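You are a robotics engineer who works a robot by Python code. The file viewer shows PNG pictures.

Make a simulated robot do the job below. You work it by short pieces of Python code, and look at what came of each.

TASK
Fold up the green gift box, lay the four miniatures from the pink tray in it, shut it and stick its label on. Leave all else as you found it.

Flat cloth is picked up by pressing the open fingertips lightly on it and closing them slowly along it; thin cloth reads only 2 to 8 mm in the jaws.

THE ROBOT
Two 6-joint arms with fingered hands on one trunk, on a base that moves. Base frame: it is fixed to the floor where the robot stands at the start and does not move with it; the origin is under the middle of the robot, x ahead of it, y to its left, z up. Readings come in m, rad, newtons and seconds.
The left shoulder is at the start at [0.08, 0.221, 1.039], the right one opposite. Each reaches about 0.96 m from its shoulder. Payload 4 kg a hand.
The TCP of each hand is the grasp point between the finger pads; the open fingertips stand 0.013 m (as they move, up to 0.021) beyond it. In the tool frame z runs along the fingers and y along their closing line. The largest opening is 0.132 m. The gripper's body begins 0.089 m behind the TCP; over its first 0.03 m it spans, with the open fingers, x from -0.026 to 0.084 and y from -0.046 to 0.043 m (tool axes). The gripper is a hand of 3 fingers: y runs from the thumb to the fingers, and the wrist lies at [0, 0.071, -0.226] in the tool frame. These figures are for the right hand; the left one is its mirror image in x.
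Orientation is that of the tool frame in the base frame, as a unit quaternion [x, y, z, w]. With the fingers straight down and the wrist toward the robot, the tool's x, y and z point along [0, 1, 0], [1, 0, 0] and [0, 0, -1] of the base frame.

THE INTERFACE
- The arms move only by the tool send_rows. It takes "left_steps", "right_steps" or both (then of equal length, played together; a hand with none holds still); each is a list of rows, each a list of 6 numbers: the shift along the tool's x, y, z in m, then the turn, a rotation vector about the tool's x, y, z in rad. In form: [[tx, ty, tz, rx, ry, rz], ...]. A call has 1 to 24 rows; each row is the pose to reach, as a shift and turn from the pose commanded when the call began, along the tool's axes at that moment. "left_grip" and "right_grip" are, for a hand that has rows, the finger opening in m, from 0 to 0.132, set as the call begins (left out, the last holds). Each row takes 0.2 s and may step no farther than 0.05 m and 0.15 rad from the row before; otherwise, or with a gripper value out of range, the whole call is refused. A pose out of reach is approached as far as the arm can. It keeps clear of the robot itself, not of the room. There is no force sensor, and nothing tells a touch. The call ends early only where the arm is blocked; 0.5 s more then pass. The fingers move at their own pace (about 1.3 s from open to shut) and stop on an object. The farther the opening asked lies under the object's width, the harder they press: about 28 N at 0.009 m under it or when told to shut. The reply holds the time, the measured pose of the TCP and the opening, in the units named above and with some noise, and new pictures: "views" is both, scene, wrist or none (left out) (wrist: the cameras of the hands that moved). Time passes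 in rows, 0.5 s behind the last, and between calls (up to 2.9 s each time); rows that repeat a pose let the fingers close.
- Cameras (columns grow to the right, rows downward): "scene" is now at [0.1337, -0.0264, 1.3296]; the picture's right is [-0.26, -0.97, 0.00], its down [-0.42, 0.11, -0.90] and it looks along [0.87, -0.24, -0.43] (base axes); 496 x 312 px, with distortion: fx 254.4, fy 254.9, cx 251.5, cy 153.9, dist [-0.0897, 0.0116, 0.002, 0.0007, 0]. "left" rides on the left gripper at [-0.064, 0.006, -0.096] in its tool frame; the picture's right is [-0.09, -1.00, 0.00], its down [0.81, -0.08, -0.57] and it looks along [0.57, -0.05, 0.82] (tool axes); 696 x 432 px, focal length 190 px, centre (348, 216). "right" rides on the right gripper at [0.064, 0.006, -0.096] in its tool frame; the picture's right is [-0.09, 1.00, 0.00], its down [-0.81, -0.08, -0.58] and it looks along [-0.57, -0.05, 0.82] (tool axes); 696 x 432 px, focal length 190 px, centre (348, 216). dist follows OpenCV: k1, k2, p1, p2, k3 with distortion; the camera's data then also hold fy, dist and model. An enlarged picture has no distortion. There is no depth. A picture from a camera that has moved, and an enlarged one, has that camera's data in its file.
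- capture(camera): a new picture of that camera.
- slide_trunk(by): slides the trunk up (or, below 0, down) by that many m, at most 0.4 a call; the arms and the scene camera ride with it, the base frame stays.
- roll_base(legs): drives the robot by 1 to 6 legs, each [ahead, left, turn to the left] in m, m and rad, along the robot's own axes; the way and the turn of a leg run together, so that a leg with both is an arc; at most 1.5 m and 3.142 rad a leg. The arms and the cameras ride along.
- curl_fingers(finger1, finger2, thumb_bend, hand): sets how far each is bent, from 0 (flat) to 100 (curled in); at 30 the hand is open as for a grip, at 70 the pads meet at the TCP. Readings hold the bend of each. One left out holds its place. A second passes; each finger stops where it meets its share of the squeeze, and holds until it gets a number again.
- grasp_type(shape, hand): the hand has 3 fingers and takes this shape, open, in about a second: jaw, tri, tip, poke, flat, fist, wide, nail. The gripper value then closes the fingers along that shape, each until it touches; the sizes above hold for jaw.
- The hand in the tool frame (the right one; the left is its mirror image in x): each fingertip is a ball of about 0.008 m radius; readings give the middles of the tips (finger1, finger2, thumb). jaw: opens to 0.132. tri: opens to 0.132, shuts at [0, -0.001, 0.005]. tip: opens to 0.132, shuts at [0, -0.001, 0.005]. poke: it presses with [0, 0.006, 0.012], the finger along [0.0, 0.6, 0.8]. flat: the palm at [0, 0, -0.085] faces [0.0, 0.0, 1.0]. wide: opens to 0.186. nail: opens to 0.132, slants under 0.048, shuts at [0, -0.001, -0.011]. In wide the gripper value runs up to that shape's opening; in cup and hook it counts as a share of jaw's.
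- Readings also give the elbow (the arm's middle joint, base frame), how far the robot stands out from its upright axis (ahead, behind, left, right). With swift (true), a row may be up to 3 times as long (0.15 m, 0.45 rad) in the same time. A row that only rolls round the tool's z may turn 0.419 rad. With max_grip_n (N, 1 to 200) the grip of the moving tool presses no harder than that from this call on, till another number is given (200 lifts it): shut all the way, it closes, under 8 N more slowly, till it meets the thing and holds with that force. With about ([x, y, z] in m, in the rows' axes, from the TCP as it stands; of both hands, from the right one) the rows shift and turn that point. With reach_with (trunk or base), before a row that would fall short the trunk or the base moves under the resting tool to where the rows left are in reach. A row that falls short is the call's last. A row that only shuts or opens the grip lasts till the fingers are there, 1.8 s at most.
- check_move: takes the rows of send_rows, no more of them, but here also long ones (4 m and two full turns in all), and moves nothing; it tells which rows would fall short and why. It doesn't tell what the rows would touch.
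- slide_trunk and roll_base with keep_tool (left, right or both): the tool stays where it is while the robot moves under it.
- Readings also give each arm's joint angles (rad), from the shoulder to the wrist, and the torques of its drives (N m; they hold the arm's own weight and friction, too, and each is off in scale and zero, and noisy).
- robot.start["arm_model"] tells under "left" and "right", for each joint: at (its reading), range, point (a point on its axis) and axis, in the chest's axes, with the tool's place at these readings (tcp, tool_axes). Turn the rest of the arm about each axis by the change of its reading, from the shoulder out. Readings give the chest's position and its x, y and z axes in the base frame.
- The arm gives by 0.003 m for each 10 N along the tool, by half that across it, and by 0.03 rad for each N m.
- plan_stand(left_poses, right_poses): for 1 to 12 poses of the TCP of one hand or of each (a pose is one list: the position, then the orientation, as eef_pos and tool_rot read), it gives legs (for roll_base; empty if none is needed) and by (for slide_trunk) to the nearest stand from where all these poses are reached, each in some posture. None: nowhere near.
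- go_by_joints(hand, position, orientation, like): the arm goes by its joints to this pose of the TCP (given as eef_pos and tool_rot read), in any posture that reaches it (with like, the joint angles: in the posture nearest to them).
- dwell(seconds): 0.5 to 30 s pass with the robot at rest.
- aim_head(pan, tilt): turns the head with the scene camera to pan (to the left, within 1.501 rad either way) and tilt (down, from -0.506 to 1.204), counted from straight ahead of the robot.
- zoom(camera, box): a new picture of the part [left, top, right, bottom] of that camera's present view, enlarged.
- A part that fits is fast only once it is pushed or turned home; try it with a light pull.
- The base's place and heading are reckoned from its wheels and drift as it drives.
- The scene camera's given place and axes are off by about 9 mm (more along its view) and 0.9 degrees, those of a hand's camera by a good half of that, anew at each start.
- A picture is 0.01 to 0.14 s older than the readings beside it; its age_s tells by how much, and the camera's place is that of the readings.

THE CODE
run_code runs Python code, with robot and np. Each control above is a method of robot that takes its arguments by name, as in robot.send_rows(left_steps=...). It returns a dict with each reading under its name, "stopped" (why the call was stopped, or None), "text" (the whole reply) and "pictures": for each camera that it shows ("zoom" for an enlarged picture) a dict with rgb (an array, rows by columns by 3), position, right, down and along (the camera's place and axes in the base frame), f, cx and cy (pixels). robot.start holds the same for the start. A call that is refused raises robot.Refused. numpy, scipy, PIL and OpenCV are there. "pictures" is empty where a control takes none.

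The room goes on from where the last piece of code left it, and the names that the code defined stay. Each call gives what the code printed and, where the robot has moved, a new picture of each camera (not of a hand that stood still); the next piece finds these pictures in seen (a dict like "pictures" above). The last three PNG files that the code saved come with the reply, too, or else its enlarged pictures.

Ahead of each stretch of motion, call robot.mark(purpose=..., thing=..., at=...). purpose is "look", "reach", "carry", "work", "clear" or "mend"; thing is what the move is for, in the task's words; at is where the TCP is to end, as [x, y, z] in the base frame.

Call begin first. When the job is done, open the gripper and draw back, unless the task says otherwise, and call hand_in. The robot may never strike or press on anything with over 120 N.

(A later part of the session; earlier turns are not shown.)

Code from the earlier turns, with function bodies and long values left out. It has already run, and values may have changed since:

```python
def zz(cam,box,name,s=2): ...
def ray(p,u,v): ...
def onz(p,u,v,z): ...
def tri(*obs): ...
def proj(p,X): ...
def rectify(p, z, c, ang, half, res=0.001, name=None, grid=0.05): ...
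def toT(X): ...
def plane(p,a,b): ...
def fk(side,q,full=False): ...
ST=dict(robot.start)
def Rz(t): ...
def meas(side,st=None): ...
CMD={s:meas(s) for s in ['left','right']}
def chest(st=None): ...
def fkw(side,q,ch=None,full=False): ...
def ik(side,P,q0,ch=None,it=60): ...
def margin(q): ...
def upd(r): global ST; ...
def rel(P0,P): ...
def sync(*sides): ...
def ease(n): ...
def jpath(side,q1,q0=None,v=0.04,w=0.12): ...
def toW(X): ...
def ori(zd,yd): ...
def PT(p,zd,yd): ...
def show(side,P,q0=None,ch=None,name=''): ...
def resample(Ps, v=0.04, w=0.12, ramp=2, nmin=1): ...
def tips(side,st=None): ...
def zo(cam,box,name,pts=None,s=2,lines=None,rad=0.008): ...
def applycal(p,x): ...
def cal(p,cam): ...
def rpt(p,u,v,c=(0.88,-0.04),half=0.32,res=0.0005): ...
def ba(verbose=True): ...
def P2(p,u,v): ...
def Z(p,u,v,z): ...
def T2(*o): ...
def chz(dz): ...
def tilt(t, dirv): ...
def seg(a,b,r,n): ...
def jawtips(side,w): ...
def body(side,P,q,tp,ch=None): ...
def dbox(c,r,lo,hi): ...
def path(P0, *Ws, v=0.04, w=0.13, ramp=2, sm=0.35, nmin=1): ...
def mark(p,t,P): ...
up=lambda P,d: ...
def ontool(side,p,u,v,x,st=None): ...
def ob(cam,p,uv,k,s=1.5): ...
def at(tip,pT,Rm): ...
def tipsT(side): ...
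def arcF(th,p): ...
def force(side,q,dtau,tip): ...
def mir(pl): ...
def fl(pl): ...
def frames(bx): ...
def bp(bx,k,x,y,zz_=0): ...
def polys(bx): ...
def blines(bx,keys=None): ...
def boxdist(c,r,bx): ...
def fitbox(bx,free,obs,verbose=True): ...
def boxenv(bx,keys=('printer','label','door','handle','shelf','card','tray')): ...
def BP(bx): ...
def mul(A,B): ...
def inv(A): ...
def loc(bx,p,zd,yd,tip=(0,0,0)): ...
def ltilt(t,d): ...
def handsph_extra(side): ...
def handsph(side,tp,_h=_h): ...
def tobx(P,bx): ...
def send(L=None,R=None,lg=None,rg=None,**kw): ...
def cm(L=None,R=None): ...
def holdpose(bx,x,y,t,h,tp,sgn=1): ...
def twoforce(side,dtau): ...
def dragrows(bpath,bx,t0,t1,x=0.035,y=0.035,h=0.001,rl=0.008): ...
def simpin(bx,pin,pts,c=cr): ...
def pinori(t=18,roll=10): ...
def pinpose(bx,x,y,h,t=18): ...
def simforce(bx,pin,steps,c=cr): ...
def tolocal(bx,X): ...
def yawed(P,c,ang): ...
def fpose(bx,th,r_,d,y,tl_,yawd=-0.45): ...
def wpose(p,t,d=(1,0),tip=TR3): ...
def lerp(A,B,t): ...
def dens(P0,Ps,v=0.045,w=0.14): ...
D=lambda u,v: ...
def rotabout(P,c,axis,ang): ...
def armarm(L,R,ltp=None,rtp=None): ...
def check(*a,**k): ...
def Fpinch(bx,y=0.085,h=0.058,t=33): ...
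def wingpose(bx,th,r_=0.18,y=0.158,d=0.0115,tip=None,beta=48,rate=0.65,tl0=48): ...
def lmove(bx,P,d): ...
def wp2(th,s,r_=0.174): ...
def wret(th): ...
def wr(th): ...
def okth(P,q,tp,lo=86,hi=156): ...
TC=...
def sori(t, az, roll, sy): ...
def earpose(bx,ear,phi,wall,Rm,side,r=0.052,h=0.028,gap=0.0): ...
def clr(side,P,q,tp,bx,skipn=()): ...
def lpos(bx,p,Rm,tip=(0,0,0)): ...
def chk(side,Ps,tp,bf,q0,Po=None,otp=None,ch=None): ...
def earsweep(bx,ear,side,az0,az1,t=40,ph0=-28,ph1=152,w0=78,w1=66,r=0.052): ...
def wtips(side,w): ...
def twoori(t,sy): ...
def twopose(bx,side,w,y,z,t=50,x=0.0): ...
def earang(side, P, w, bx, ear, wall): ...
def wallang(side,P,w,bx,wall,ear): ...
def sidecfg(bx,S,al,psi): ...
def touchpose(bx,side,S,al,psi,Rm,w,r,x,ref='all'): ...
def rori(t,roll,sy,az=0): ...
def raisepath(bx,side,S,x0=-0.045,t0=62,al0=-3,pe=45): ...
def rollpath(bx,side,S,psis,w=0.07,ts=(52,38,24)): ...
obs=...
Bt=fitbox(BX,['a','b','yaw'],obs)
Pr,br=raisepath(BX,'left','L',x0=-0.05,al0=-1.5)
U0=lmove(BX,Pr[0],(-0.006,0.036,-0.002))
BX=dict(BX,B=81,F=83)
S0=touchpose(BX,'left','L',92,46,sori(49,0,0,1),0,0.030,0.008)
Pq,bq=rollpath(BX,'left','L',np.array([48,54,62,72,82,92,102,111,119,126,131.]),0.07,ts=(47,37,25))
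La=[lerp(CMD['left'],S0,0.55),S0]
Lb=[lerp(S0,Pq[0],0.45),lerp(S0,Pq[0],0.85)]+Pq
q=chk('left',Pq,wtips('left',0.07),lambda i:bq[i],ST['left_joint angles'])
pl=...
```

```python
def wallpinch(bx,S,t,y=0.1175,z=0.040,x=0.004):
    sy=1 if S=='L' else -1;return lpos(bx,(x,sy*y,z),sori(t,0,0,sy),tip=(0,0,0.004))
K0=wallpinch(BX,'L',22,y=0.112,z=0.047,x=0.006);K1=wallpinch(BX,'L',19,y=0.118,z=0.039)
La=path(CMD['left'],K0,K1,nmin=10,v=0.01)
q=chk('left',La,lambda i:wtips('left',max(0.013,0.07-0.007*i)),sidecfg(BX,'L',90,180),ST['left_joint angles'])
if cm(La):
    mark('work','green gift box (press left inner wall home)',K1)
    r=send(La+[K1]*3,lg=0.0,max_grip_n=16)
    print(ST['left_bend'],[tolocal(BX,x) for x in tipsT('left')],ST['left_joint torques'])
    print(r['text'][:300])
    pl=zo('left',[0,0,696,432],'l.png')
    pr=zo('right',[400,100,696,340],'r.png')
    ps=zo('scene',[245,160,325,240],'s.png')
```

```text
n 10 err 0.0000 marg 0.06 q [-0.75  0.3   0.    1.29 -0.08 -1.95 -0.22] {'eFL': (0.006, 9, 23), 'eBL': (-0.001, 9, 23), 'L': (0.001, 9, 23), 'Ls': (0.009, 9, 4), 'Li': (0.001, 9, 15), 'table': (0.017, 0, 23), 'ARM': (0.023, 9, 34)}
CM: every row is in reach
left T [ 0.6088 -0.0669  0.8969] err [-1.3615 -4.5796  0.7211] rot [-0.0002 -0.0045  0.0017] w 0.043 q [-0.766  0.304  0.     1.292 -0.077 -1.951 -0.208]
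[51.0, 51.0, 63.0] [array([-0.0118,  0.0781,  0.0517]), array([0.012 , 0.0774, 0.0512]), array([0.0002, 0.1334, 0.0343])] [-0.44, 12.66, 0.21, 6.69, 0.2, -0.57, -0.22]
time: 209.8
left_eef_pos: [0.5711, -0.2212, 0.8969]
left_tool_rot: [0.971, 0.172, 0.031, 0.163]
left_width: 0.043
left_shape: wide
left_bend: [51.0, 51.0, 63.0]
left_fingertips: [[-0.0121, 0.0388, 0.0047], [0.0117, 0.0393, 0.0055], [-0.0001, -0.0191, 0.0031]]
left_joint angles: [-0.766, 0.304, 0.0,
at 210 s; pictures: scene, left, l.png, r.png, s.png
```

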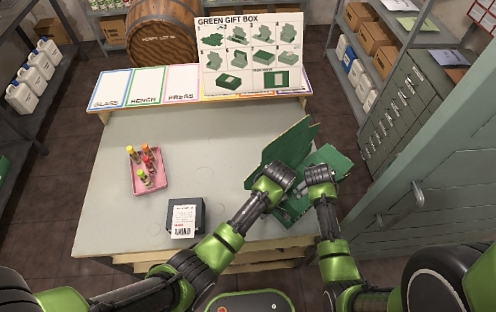

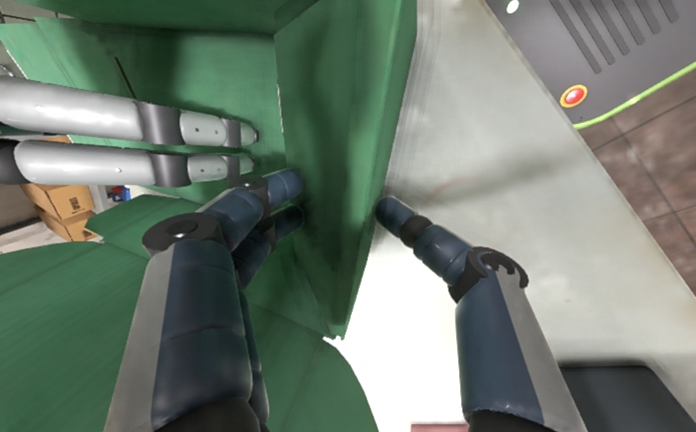

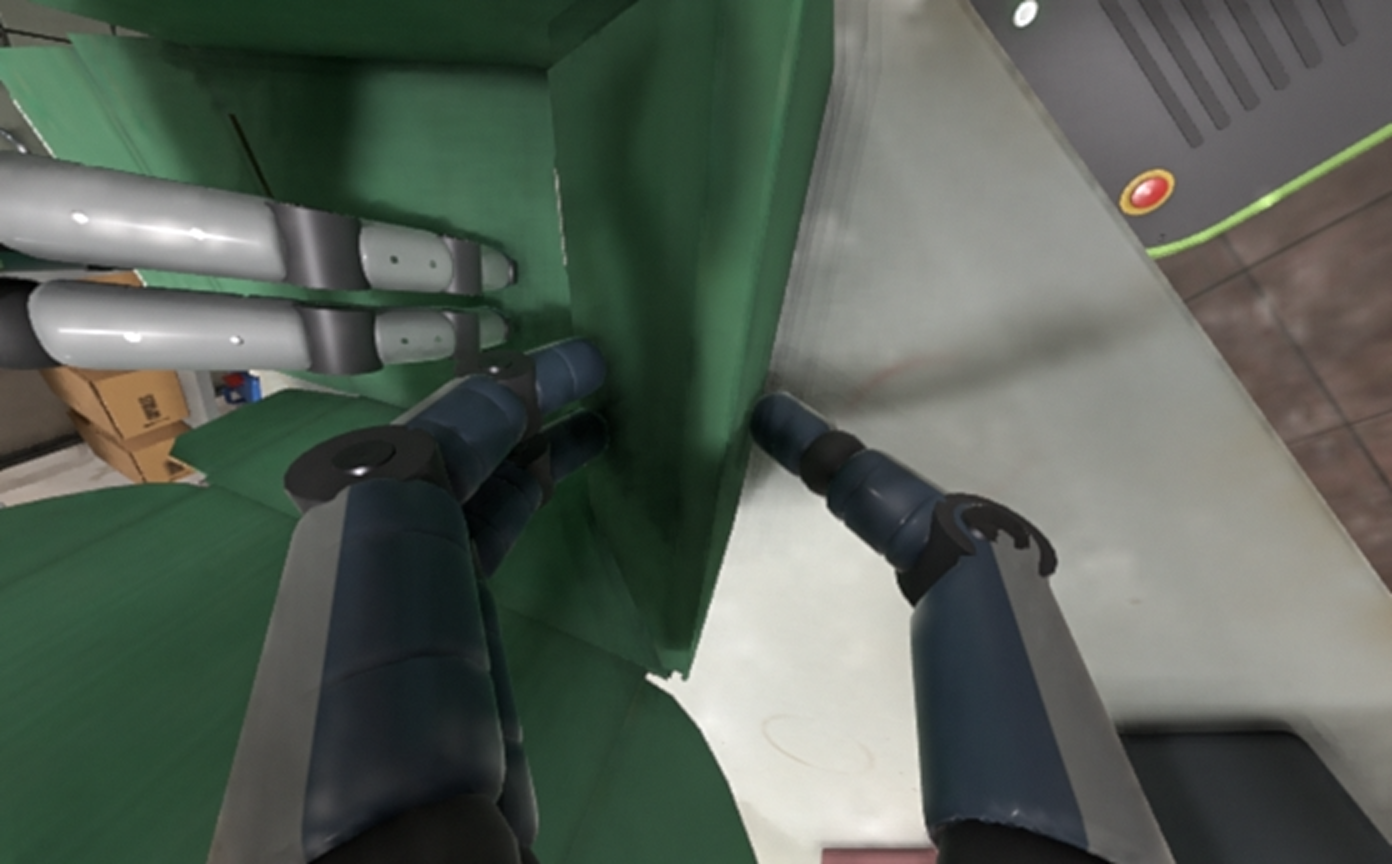

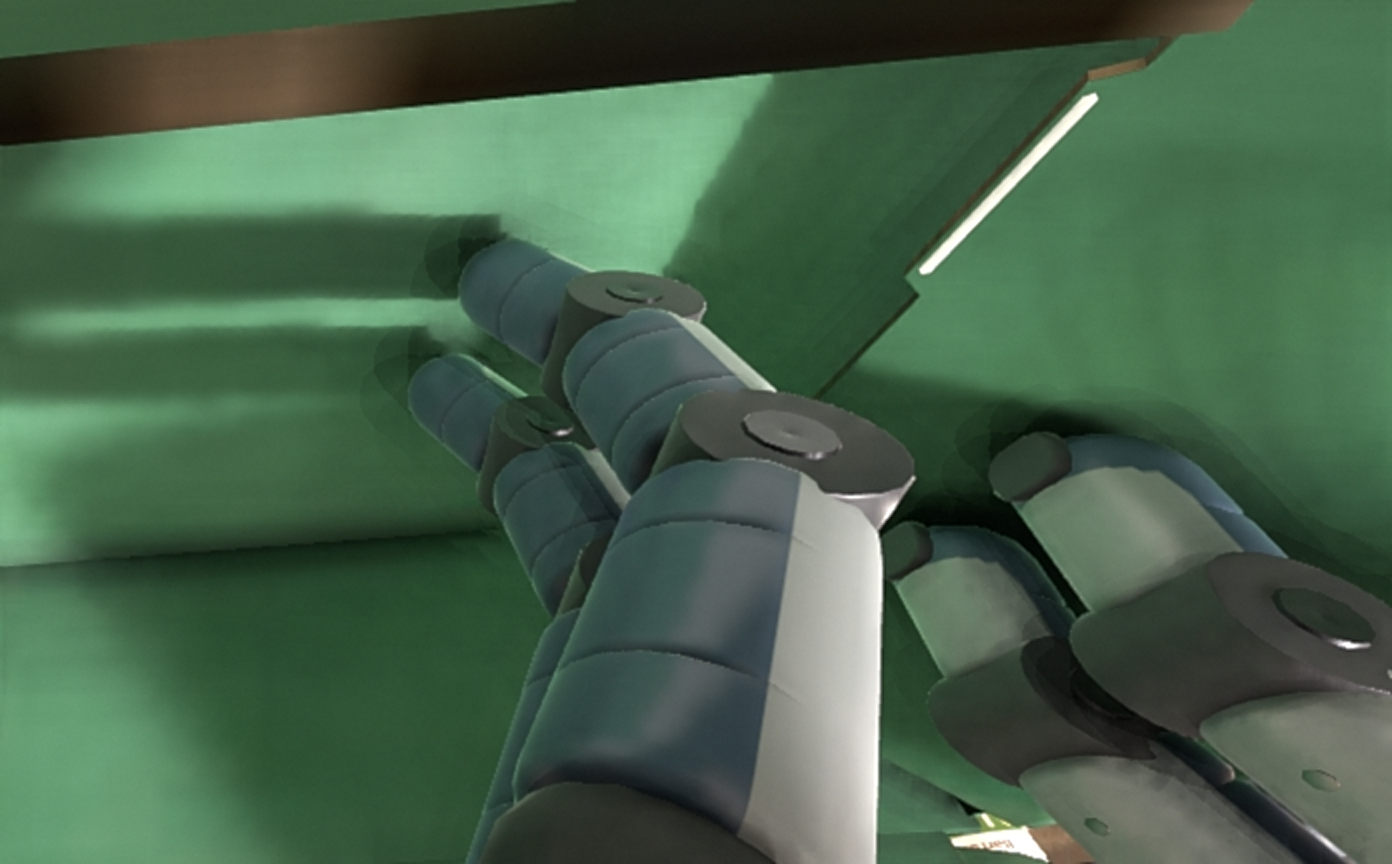

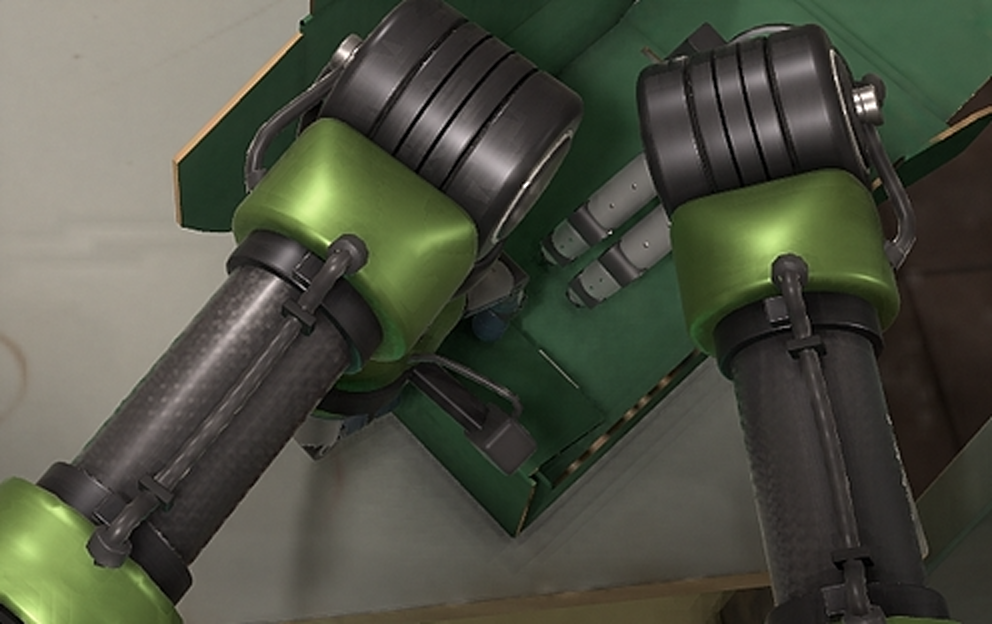

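```python
r=upd(robot.dwell(seconds=1.2))
print(ST['time'],ST['left_width'],ST['left_bend'],[tolocal(BX,x) for x in tipsT('left')],ST['left_joint torques'])
pl=zo('left',[180,0,520,400],'l.png')
pr=zo('right',[400,100,696,340],'r.png')
ps=zo('scene',[245,160,325,240],'s.png')
```

```text
211.0 0.0408 [52.0, 52.0, 64.0] [array([-0.0111,  0.078 ,  0.0504]), array([0.0132, 0.0786, 0.0499]), array([0.0014, 0.1314, 0.0344])] [-0.2, 13.2, 0.22, 6.77, 0.28, -0.18, -0.16]
at 211 s; pictures: scene, l.png, r.png, s.png
```

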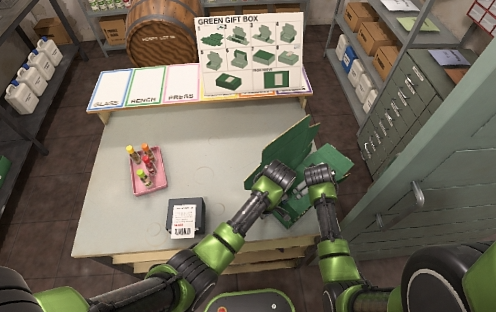

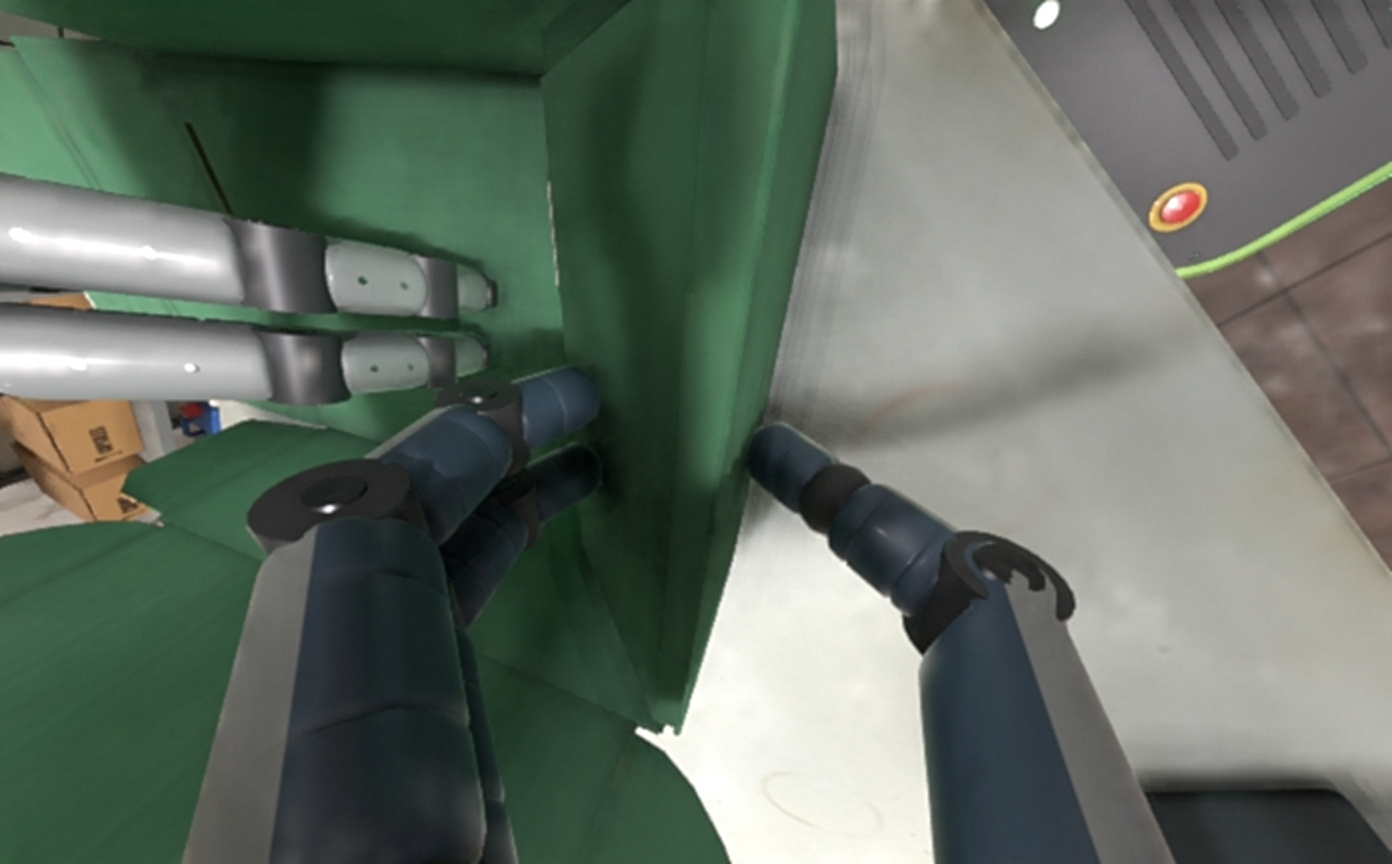

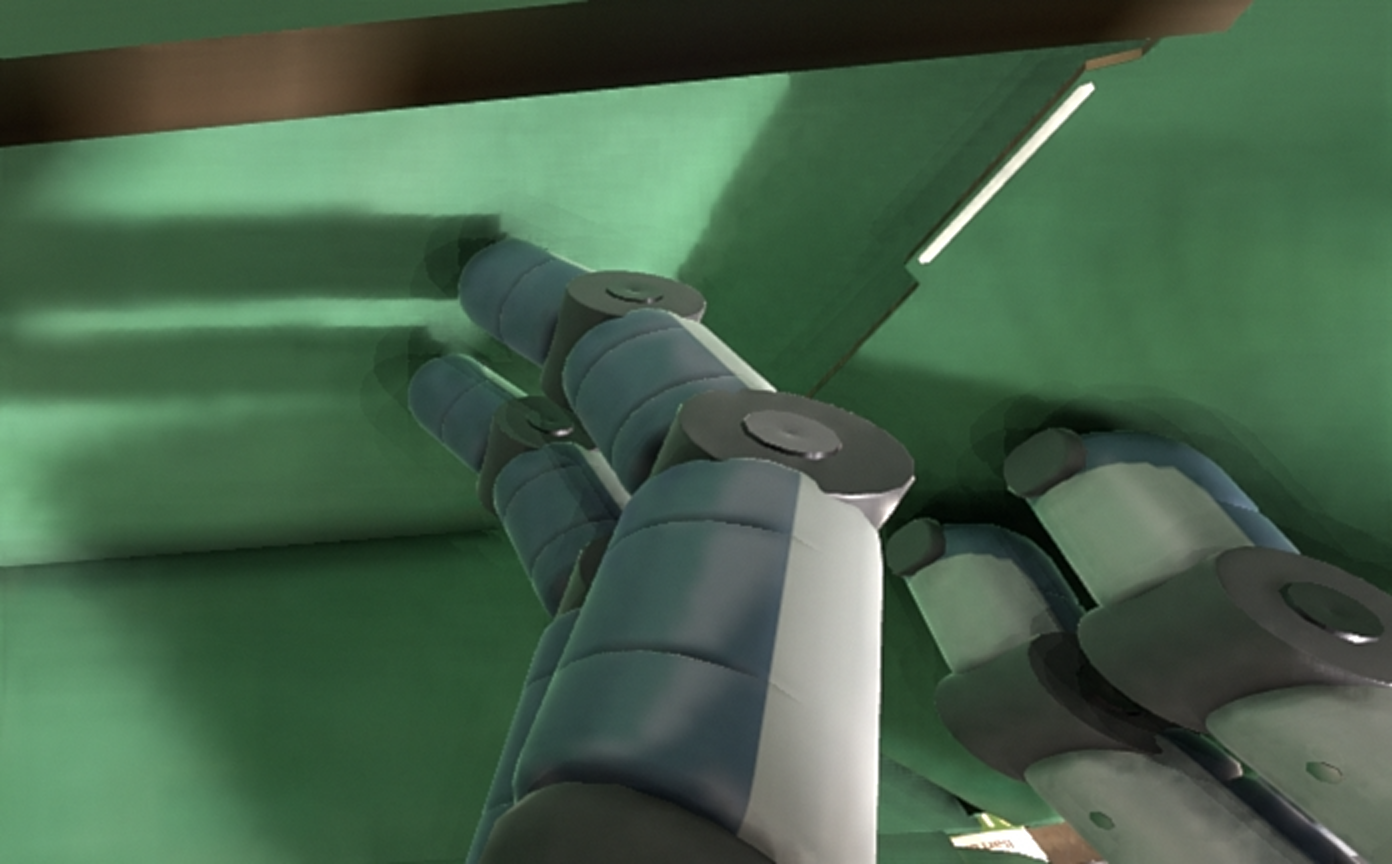

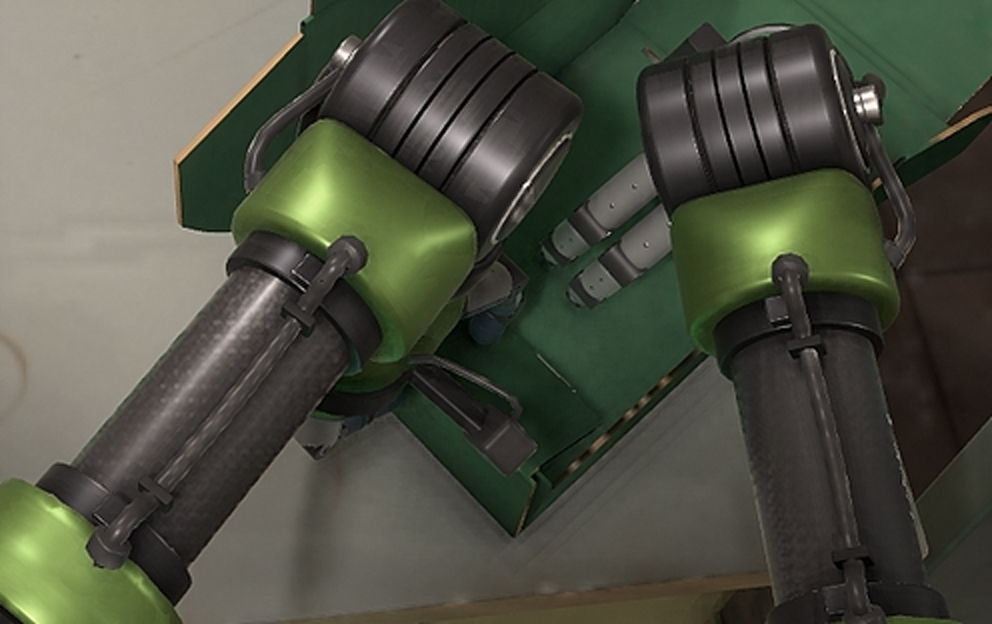

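```python
K2=wallpinch(BX,'L',17,y=0.118,z=0.032)
La=path(CMD['left'],K2,nmin=4,v=0.01)
r=send(La+[K2]*3,lg=0.0,max_grip_n=200)
print(ST['time'],ST['left_width'],ST['left_bend'],[tolocal(BX,x) for x in tipsT('left')],ST['left_joint torques'])
pl=zo('left',[180,0,520,400],'l.png')
pr=zo('right',[400,100,696,340],'r.png')
ps=zo('scene',[245,160,325,240],'s.png')
```

```text
left T [ 0.6069 -0.0619  0.8895] err [-3.309   0.6192  0.2779] rot [ 0.0116 -0.0008 -0.0016] w 0.0275 q [-0.771  0.33   0.     1.229 -0.086 -1.965 -0.202]
213.0 0.0275 [59.0, 59.0, 67.0] [array([-0.0099,  0.0951,  0.0395]), array([0.0131, 0.0959, 0.0392]), array([0.0023, 0.1304, 0.0325])] [-1.46, 17.66, 0.3, 8.58, 0.75, 2.1, -0.24]
at 213 s; pictures: scene, left, l.png, r.png, s.png
```

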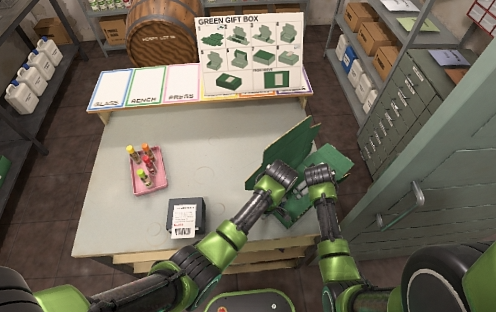

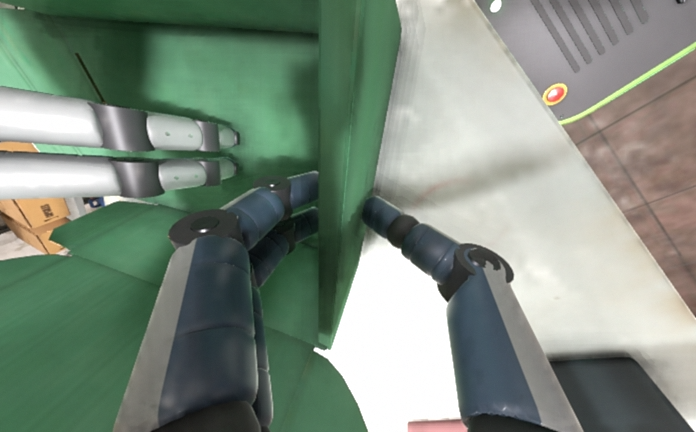

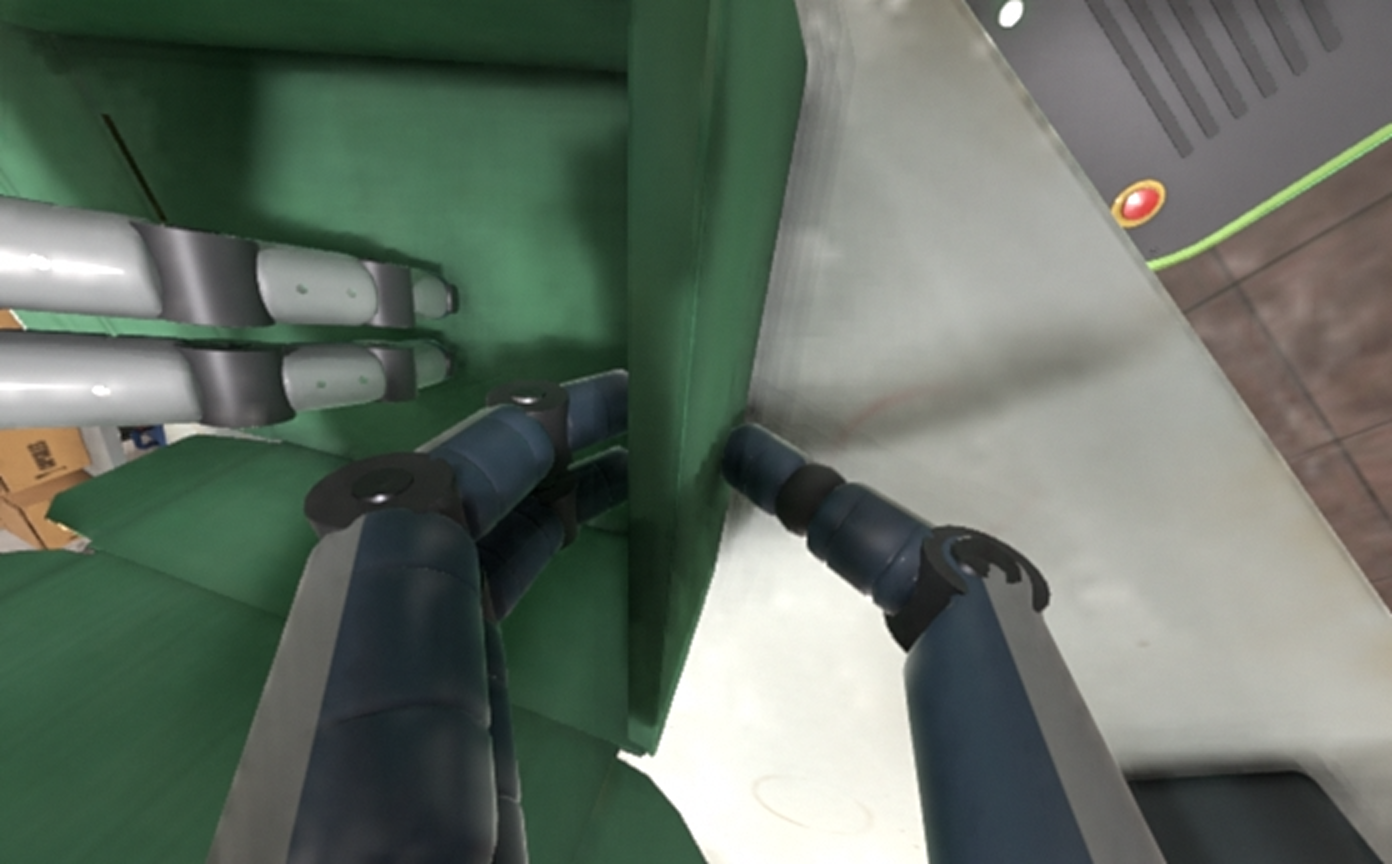

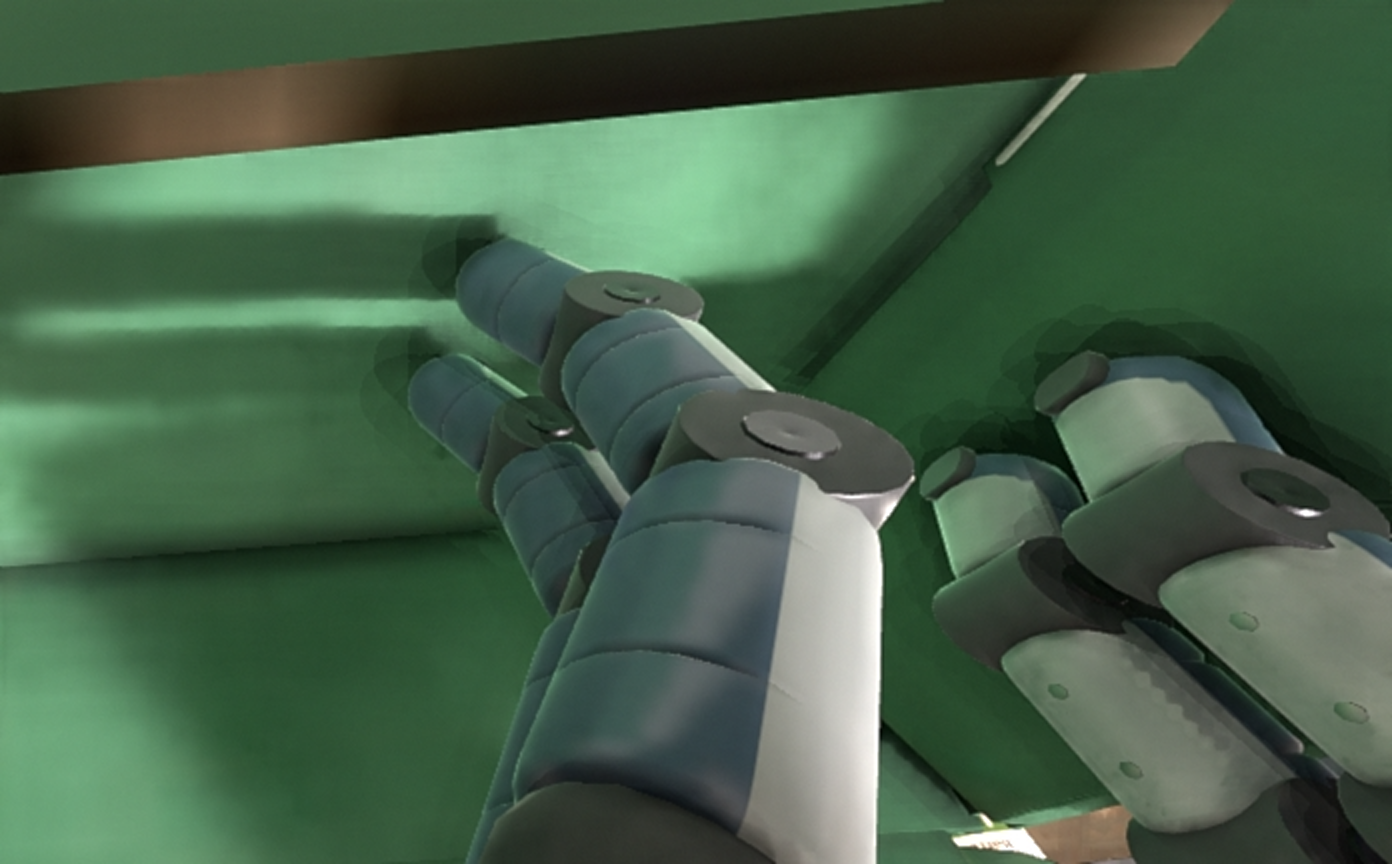

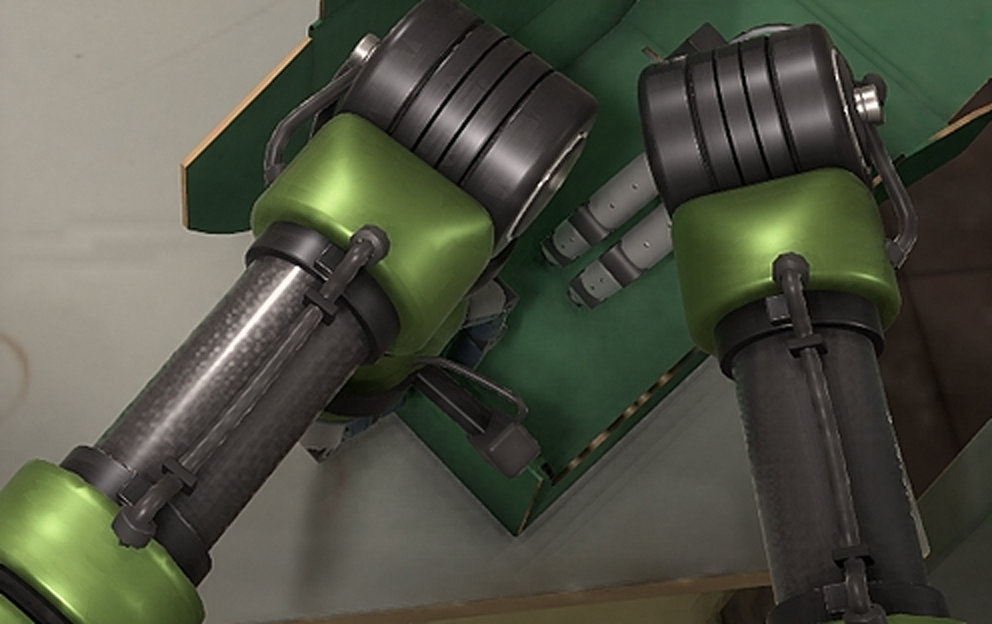

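```python
r=upd(robot.dwell(seconds=0.8))
print(ST['time'],ST['left_width'],ST['left_bend'],[tolocal(BX,x) for x in tipsT('left')],ST['left_joint torques'])
slots=lambda bx,sy:[np.array([toW(bp(bx,'base',sx*x,sy*y)) for x,y in ((0.026,0.1145),(0.058,0.1145),(0.058,0.1185),(0.026,0.1185),(0.026,0.1145))]) for sx in (1,-1)]
bq1=sidecfg(dict(BX,F=89,B=90),'L',90,180)
pl=zo('left',[180,0,520,400],'l.png',lines=blines(bq1,['L','Ls','Li']))
pr=zo('right',[540,100,660,200],'r.png',lines=slots(BX,1))
pr2=zo('right',[400,60,696,400],'r2.png')
```

```text
213.9 0.0242 [60.0, 60.0, 68.0] [array([-0.0111,  0.096 ,  0.0373]), array([0.0128, 0.0967, 0.0373]), array([0.    , 0.1297, 0.0299])] [-1.53, 18.76, 0.01, 9.03, 0.83, 2.46, -0.21]
at 214 s; pictures: scene, l.png, r.png, r2.png
```

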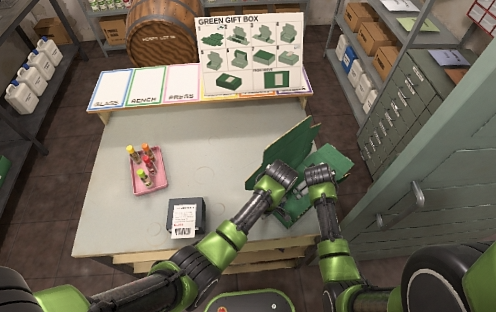

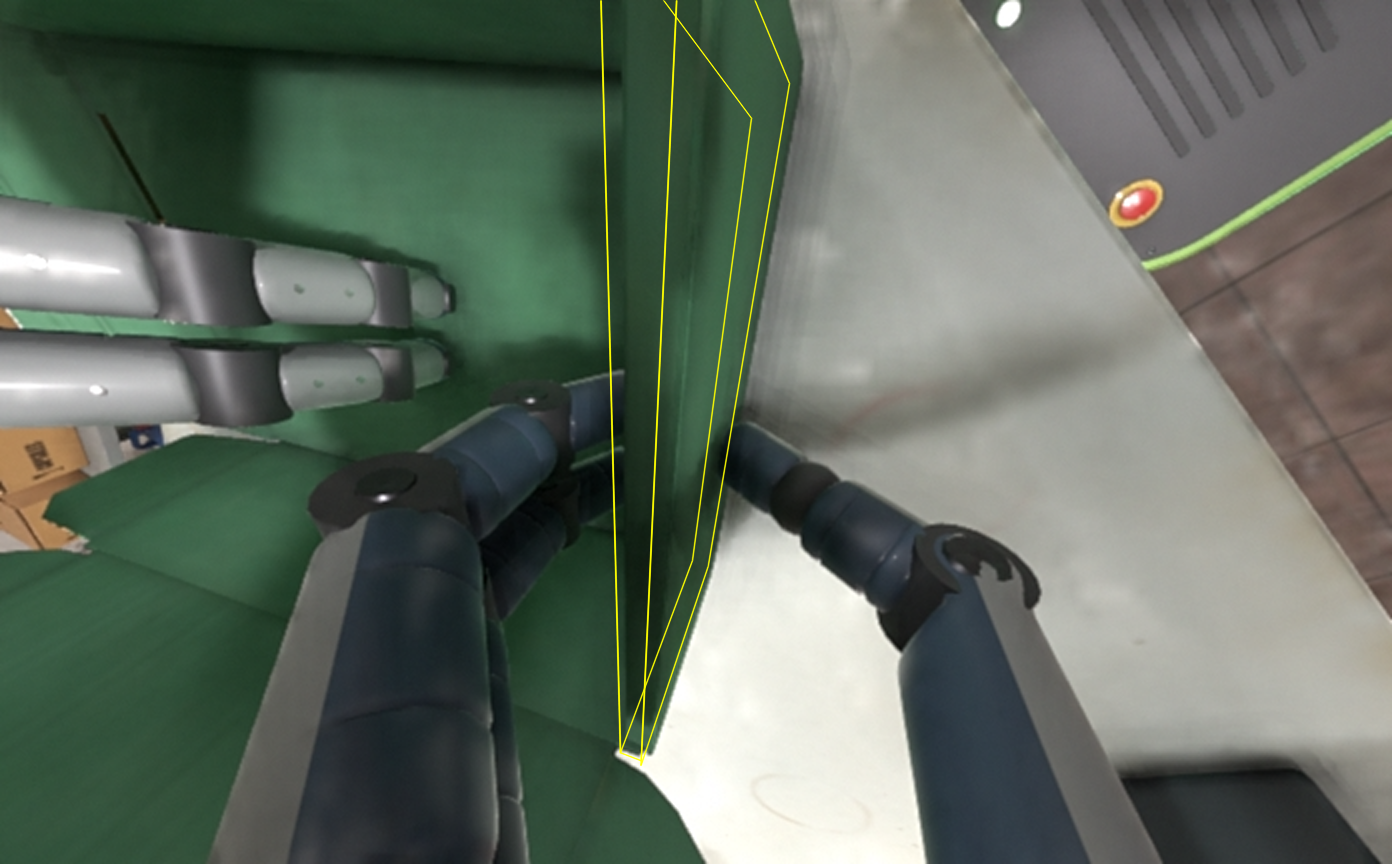

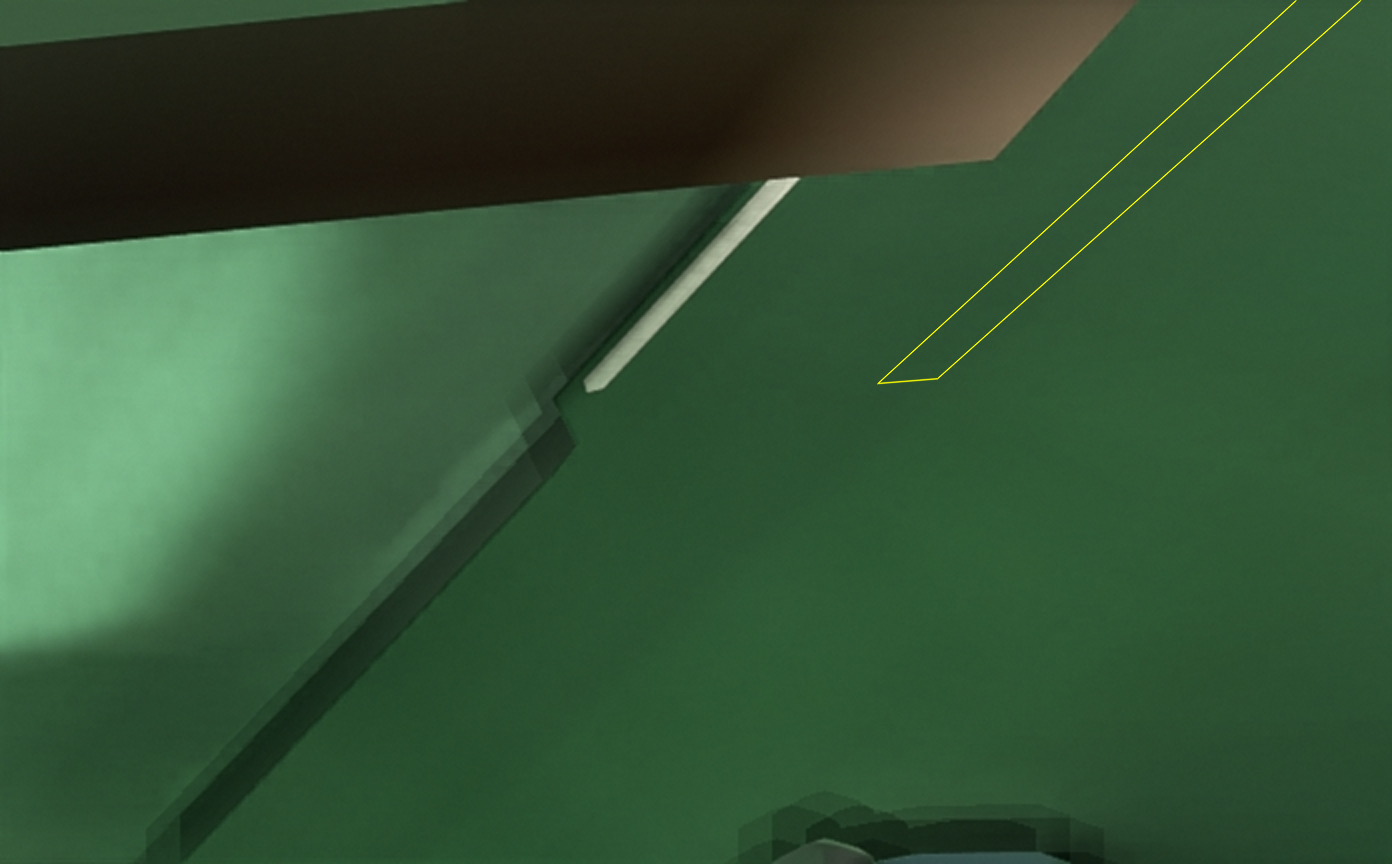

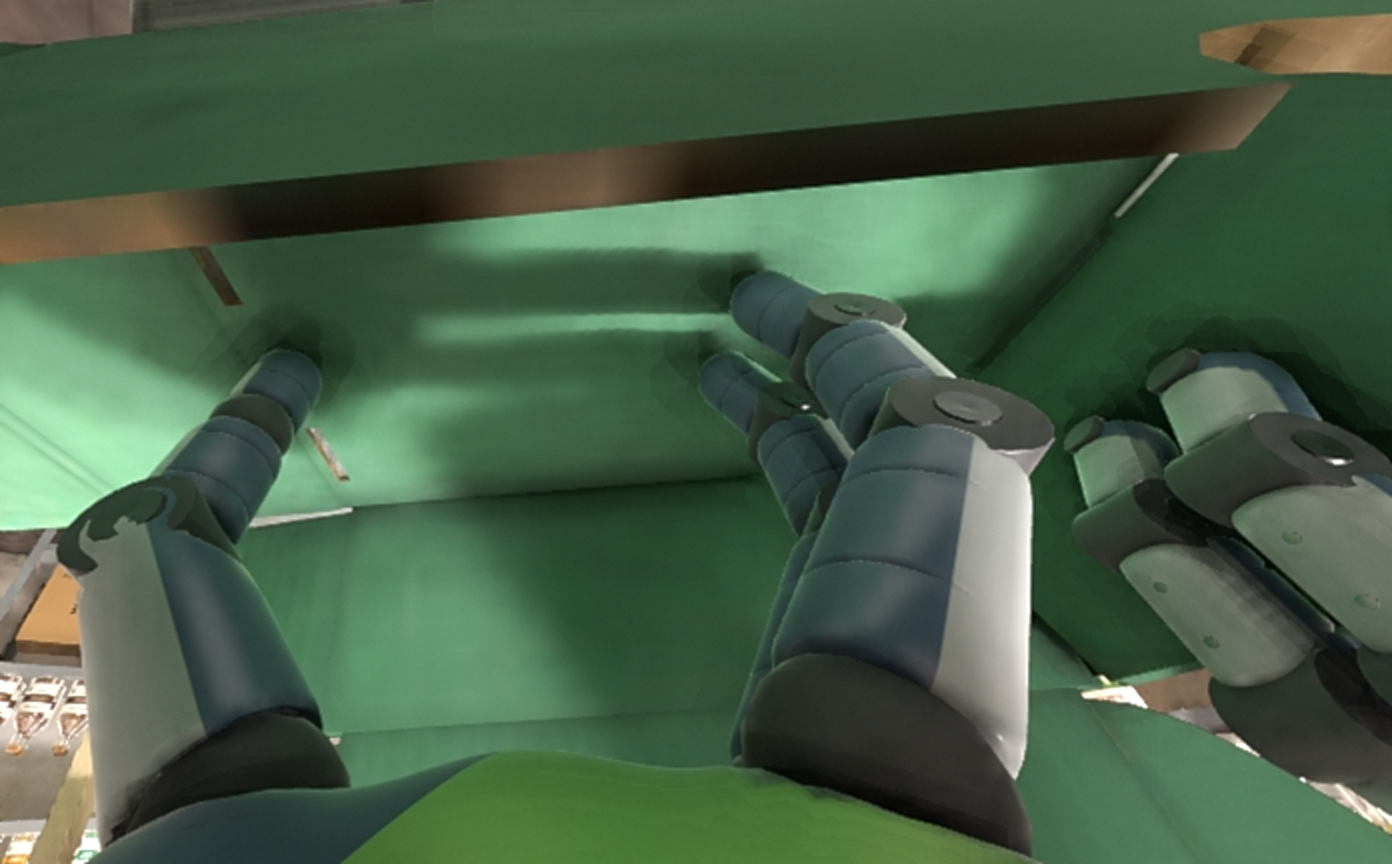

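```python
K3=wallpinch(BX,'L',17,y=0.1195,z=0.042)
La=path(CMD['left'],K3,nmin=5,v=0.01)
r=send(La+[K3]*1)
print(ST['time'],ST['left_width'],ST['left_bend'],[tolocal(BX,x) for x in tipsT('left')],ST['left_joint torques'])
pl=zo('left',[180,0,520,400],'l.png',lines=blines(bq1,['L','Ls','Li']))
pr=zo('right',[520,100,680,230],'r.png',lines=slots(BX,1))
```

```text
left T [ 0.6056 -0.0629  0.8936] err [-3.7198 -1.6727 -5.6221] rot [0.019  0.0028 0.0002] w 0.0211 q [-0.771  0.326  0.     1.251 -0.086 -1.986 -0.204]
215.3 0.0211 [63.0, 63.0, 68.0] [array([-0.0121,  0.1006,  0.0431]), array([0.0122, 0.1005, 0.0439]), array([-0.0005,  0.1283,  0.0358])] [-1.22, 22.94, 0.17, 13.26, 0.66, 1.61, -0.25]
at 216 s; pictures: scene, left, l.png, r.png
```

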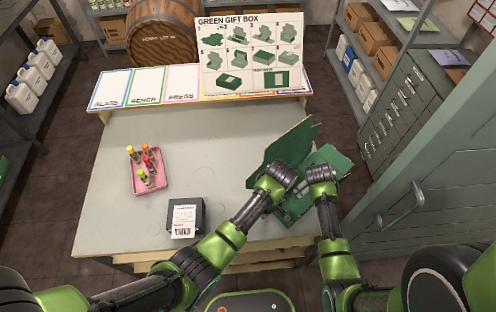

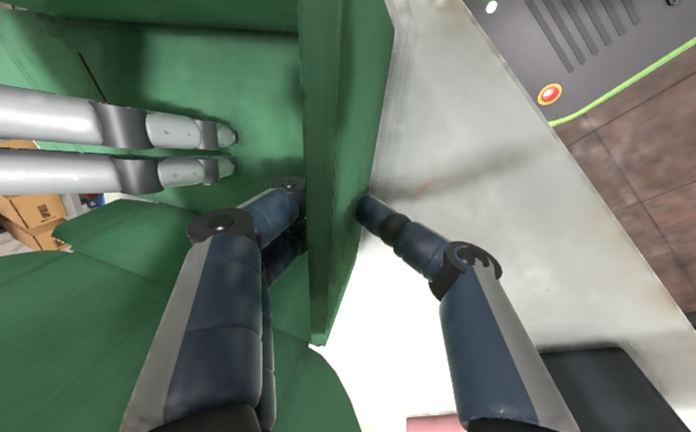

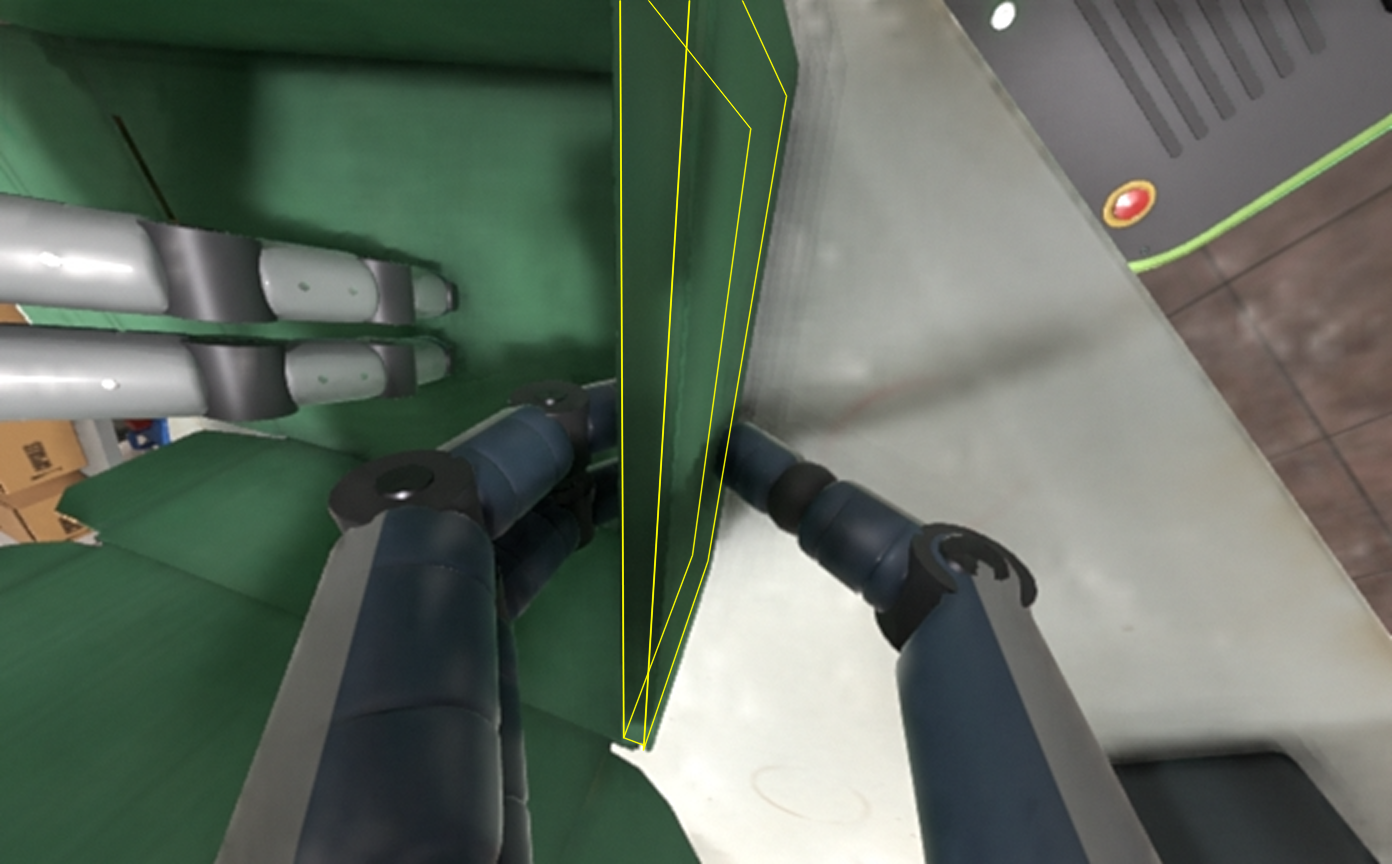

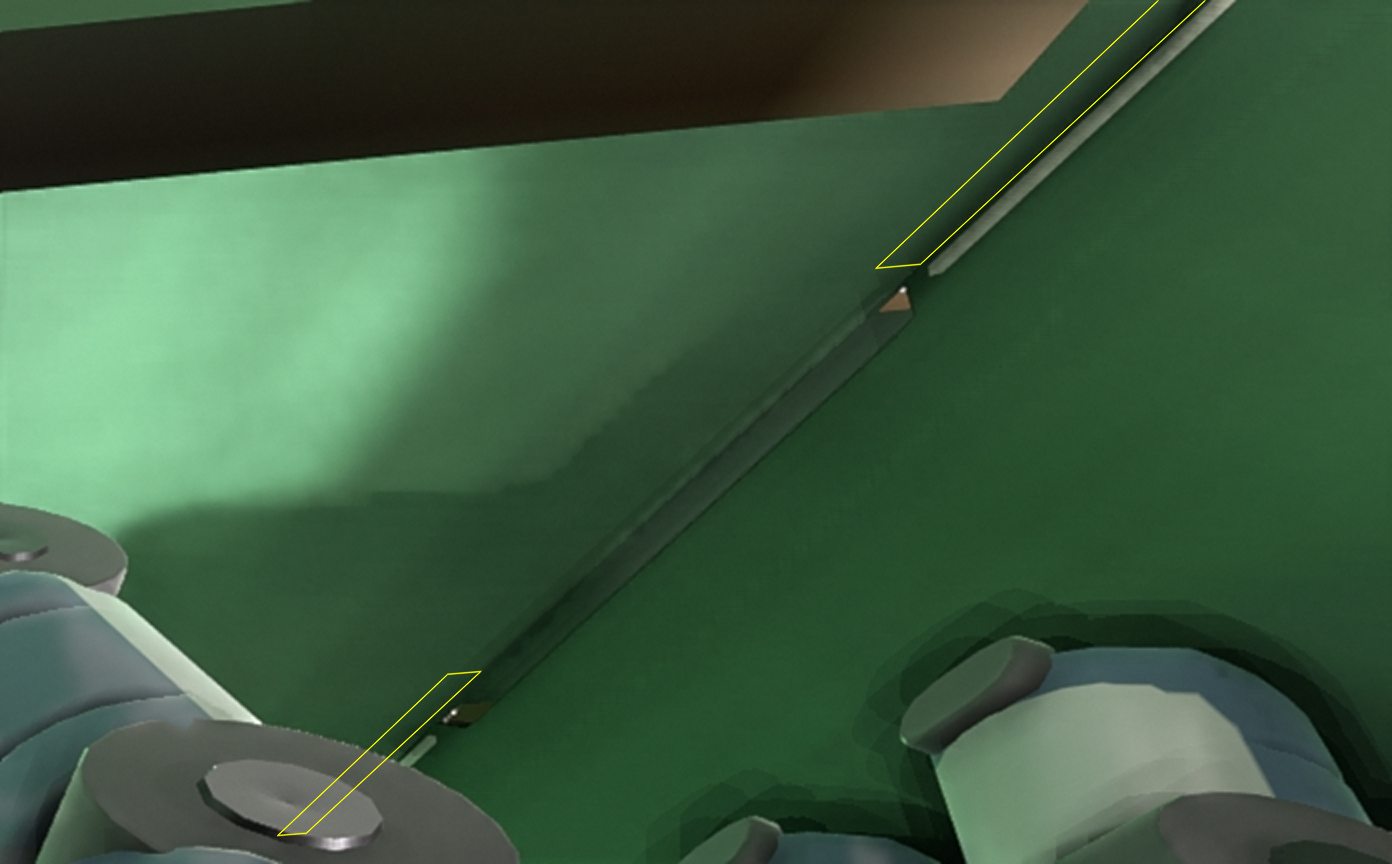

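```python
K4=wallpinch(BX,'L',18,y=0.1195,z=0.022)
La=path(CMD['left'],K4,nmin=4,v=0.01)
r=send(La+[K4]*1)
print(ST['time'],ST['left_width'],ST['left_bend'],[tolocal(BX,x) for x in tipsT('left')],ST['left_joint torques'])
print([l for l in r['text'].split('\n') if ':' not in l or 'click' in l or 'sound' in l])
pl=zo('left',[180,0,520,400],'l.png',lines=blines(bq1,['L','Ls','Li']))
pr=zo('right',[520,100,680,230],'r.png',lines=slots(BX,1))
```

```text
left T [ 0.6056 -0.0606  0.8856] err [-3.6674  0.553   6.3989] rot [ 0.0132 -0.0052  0.0018] w 0.0158 q [-0.768  0.311  0.     1.243 -0.084 -1.943 -0.201]
217.5 0.0158 [65.0, 65.0, 76.0] [array([-0.0107,  0.1051,  0.0349]), array([0.0121, 0.1053, 0.034 ]), array([0.0011, 0.1248, 0.0315])] [-1.66, 15.45, 0.11, 6.13, 1.1, 4.0, -0.25]
[]
at 218 s; pictures: scene, left, l.png, r.png
```

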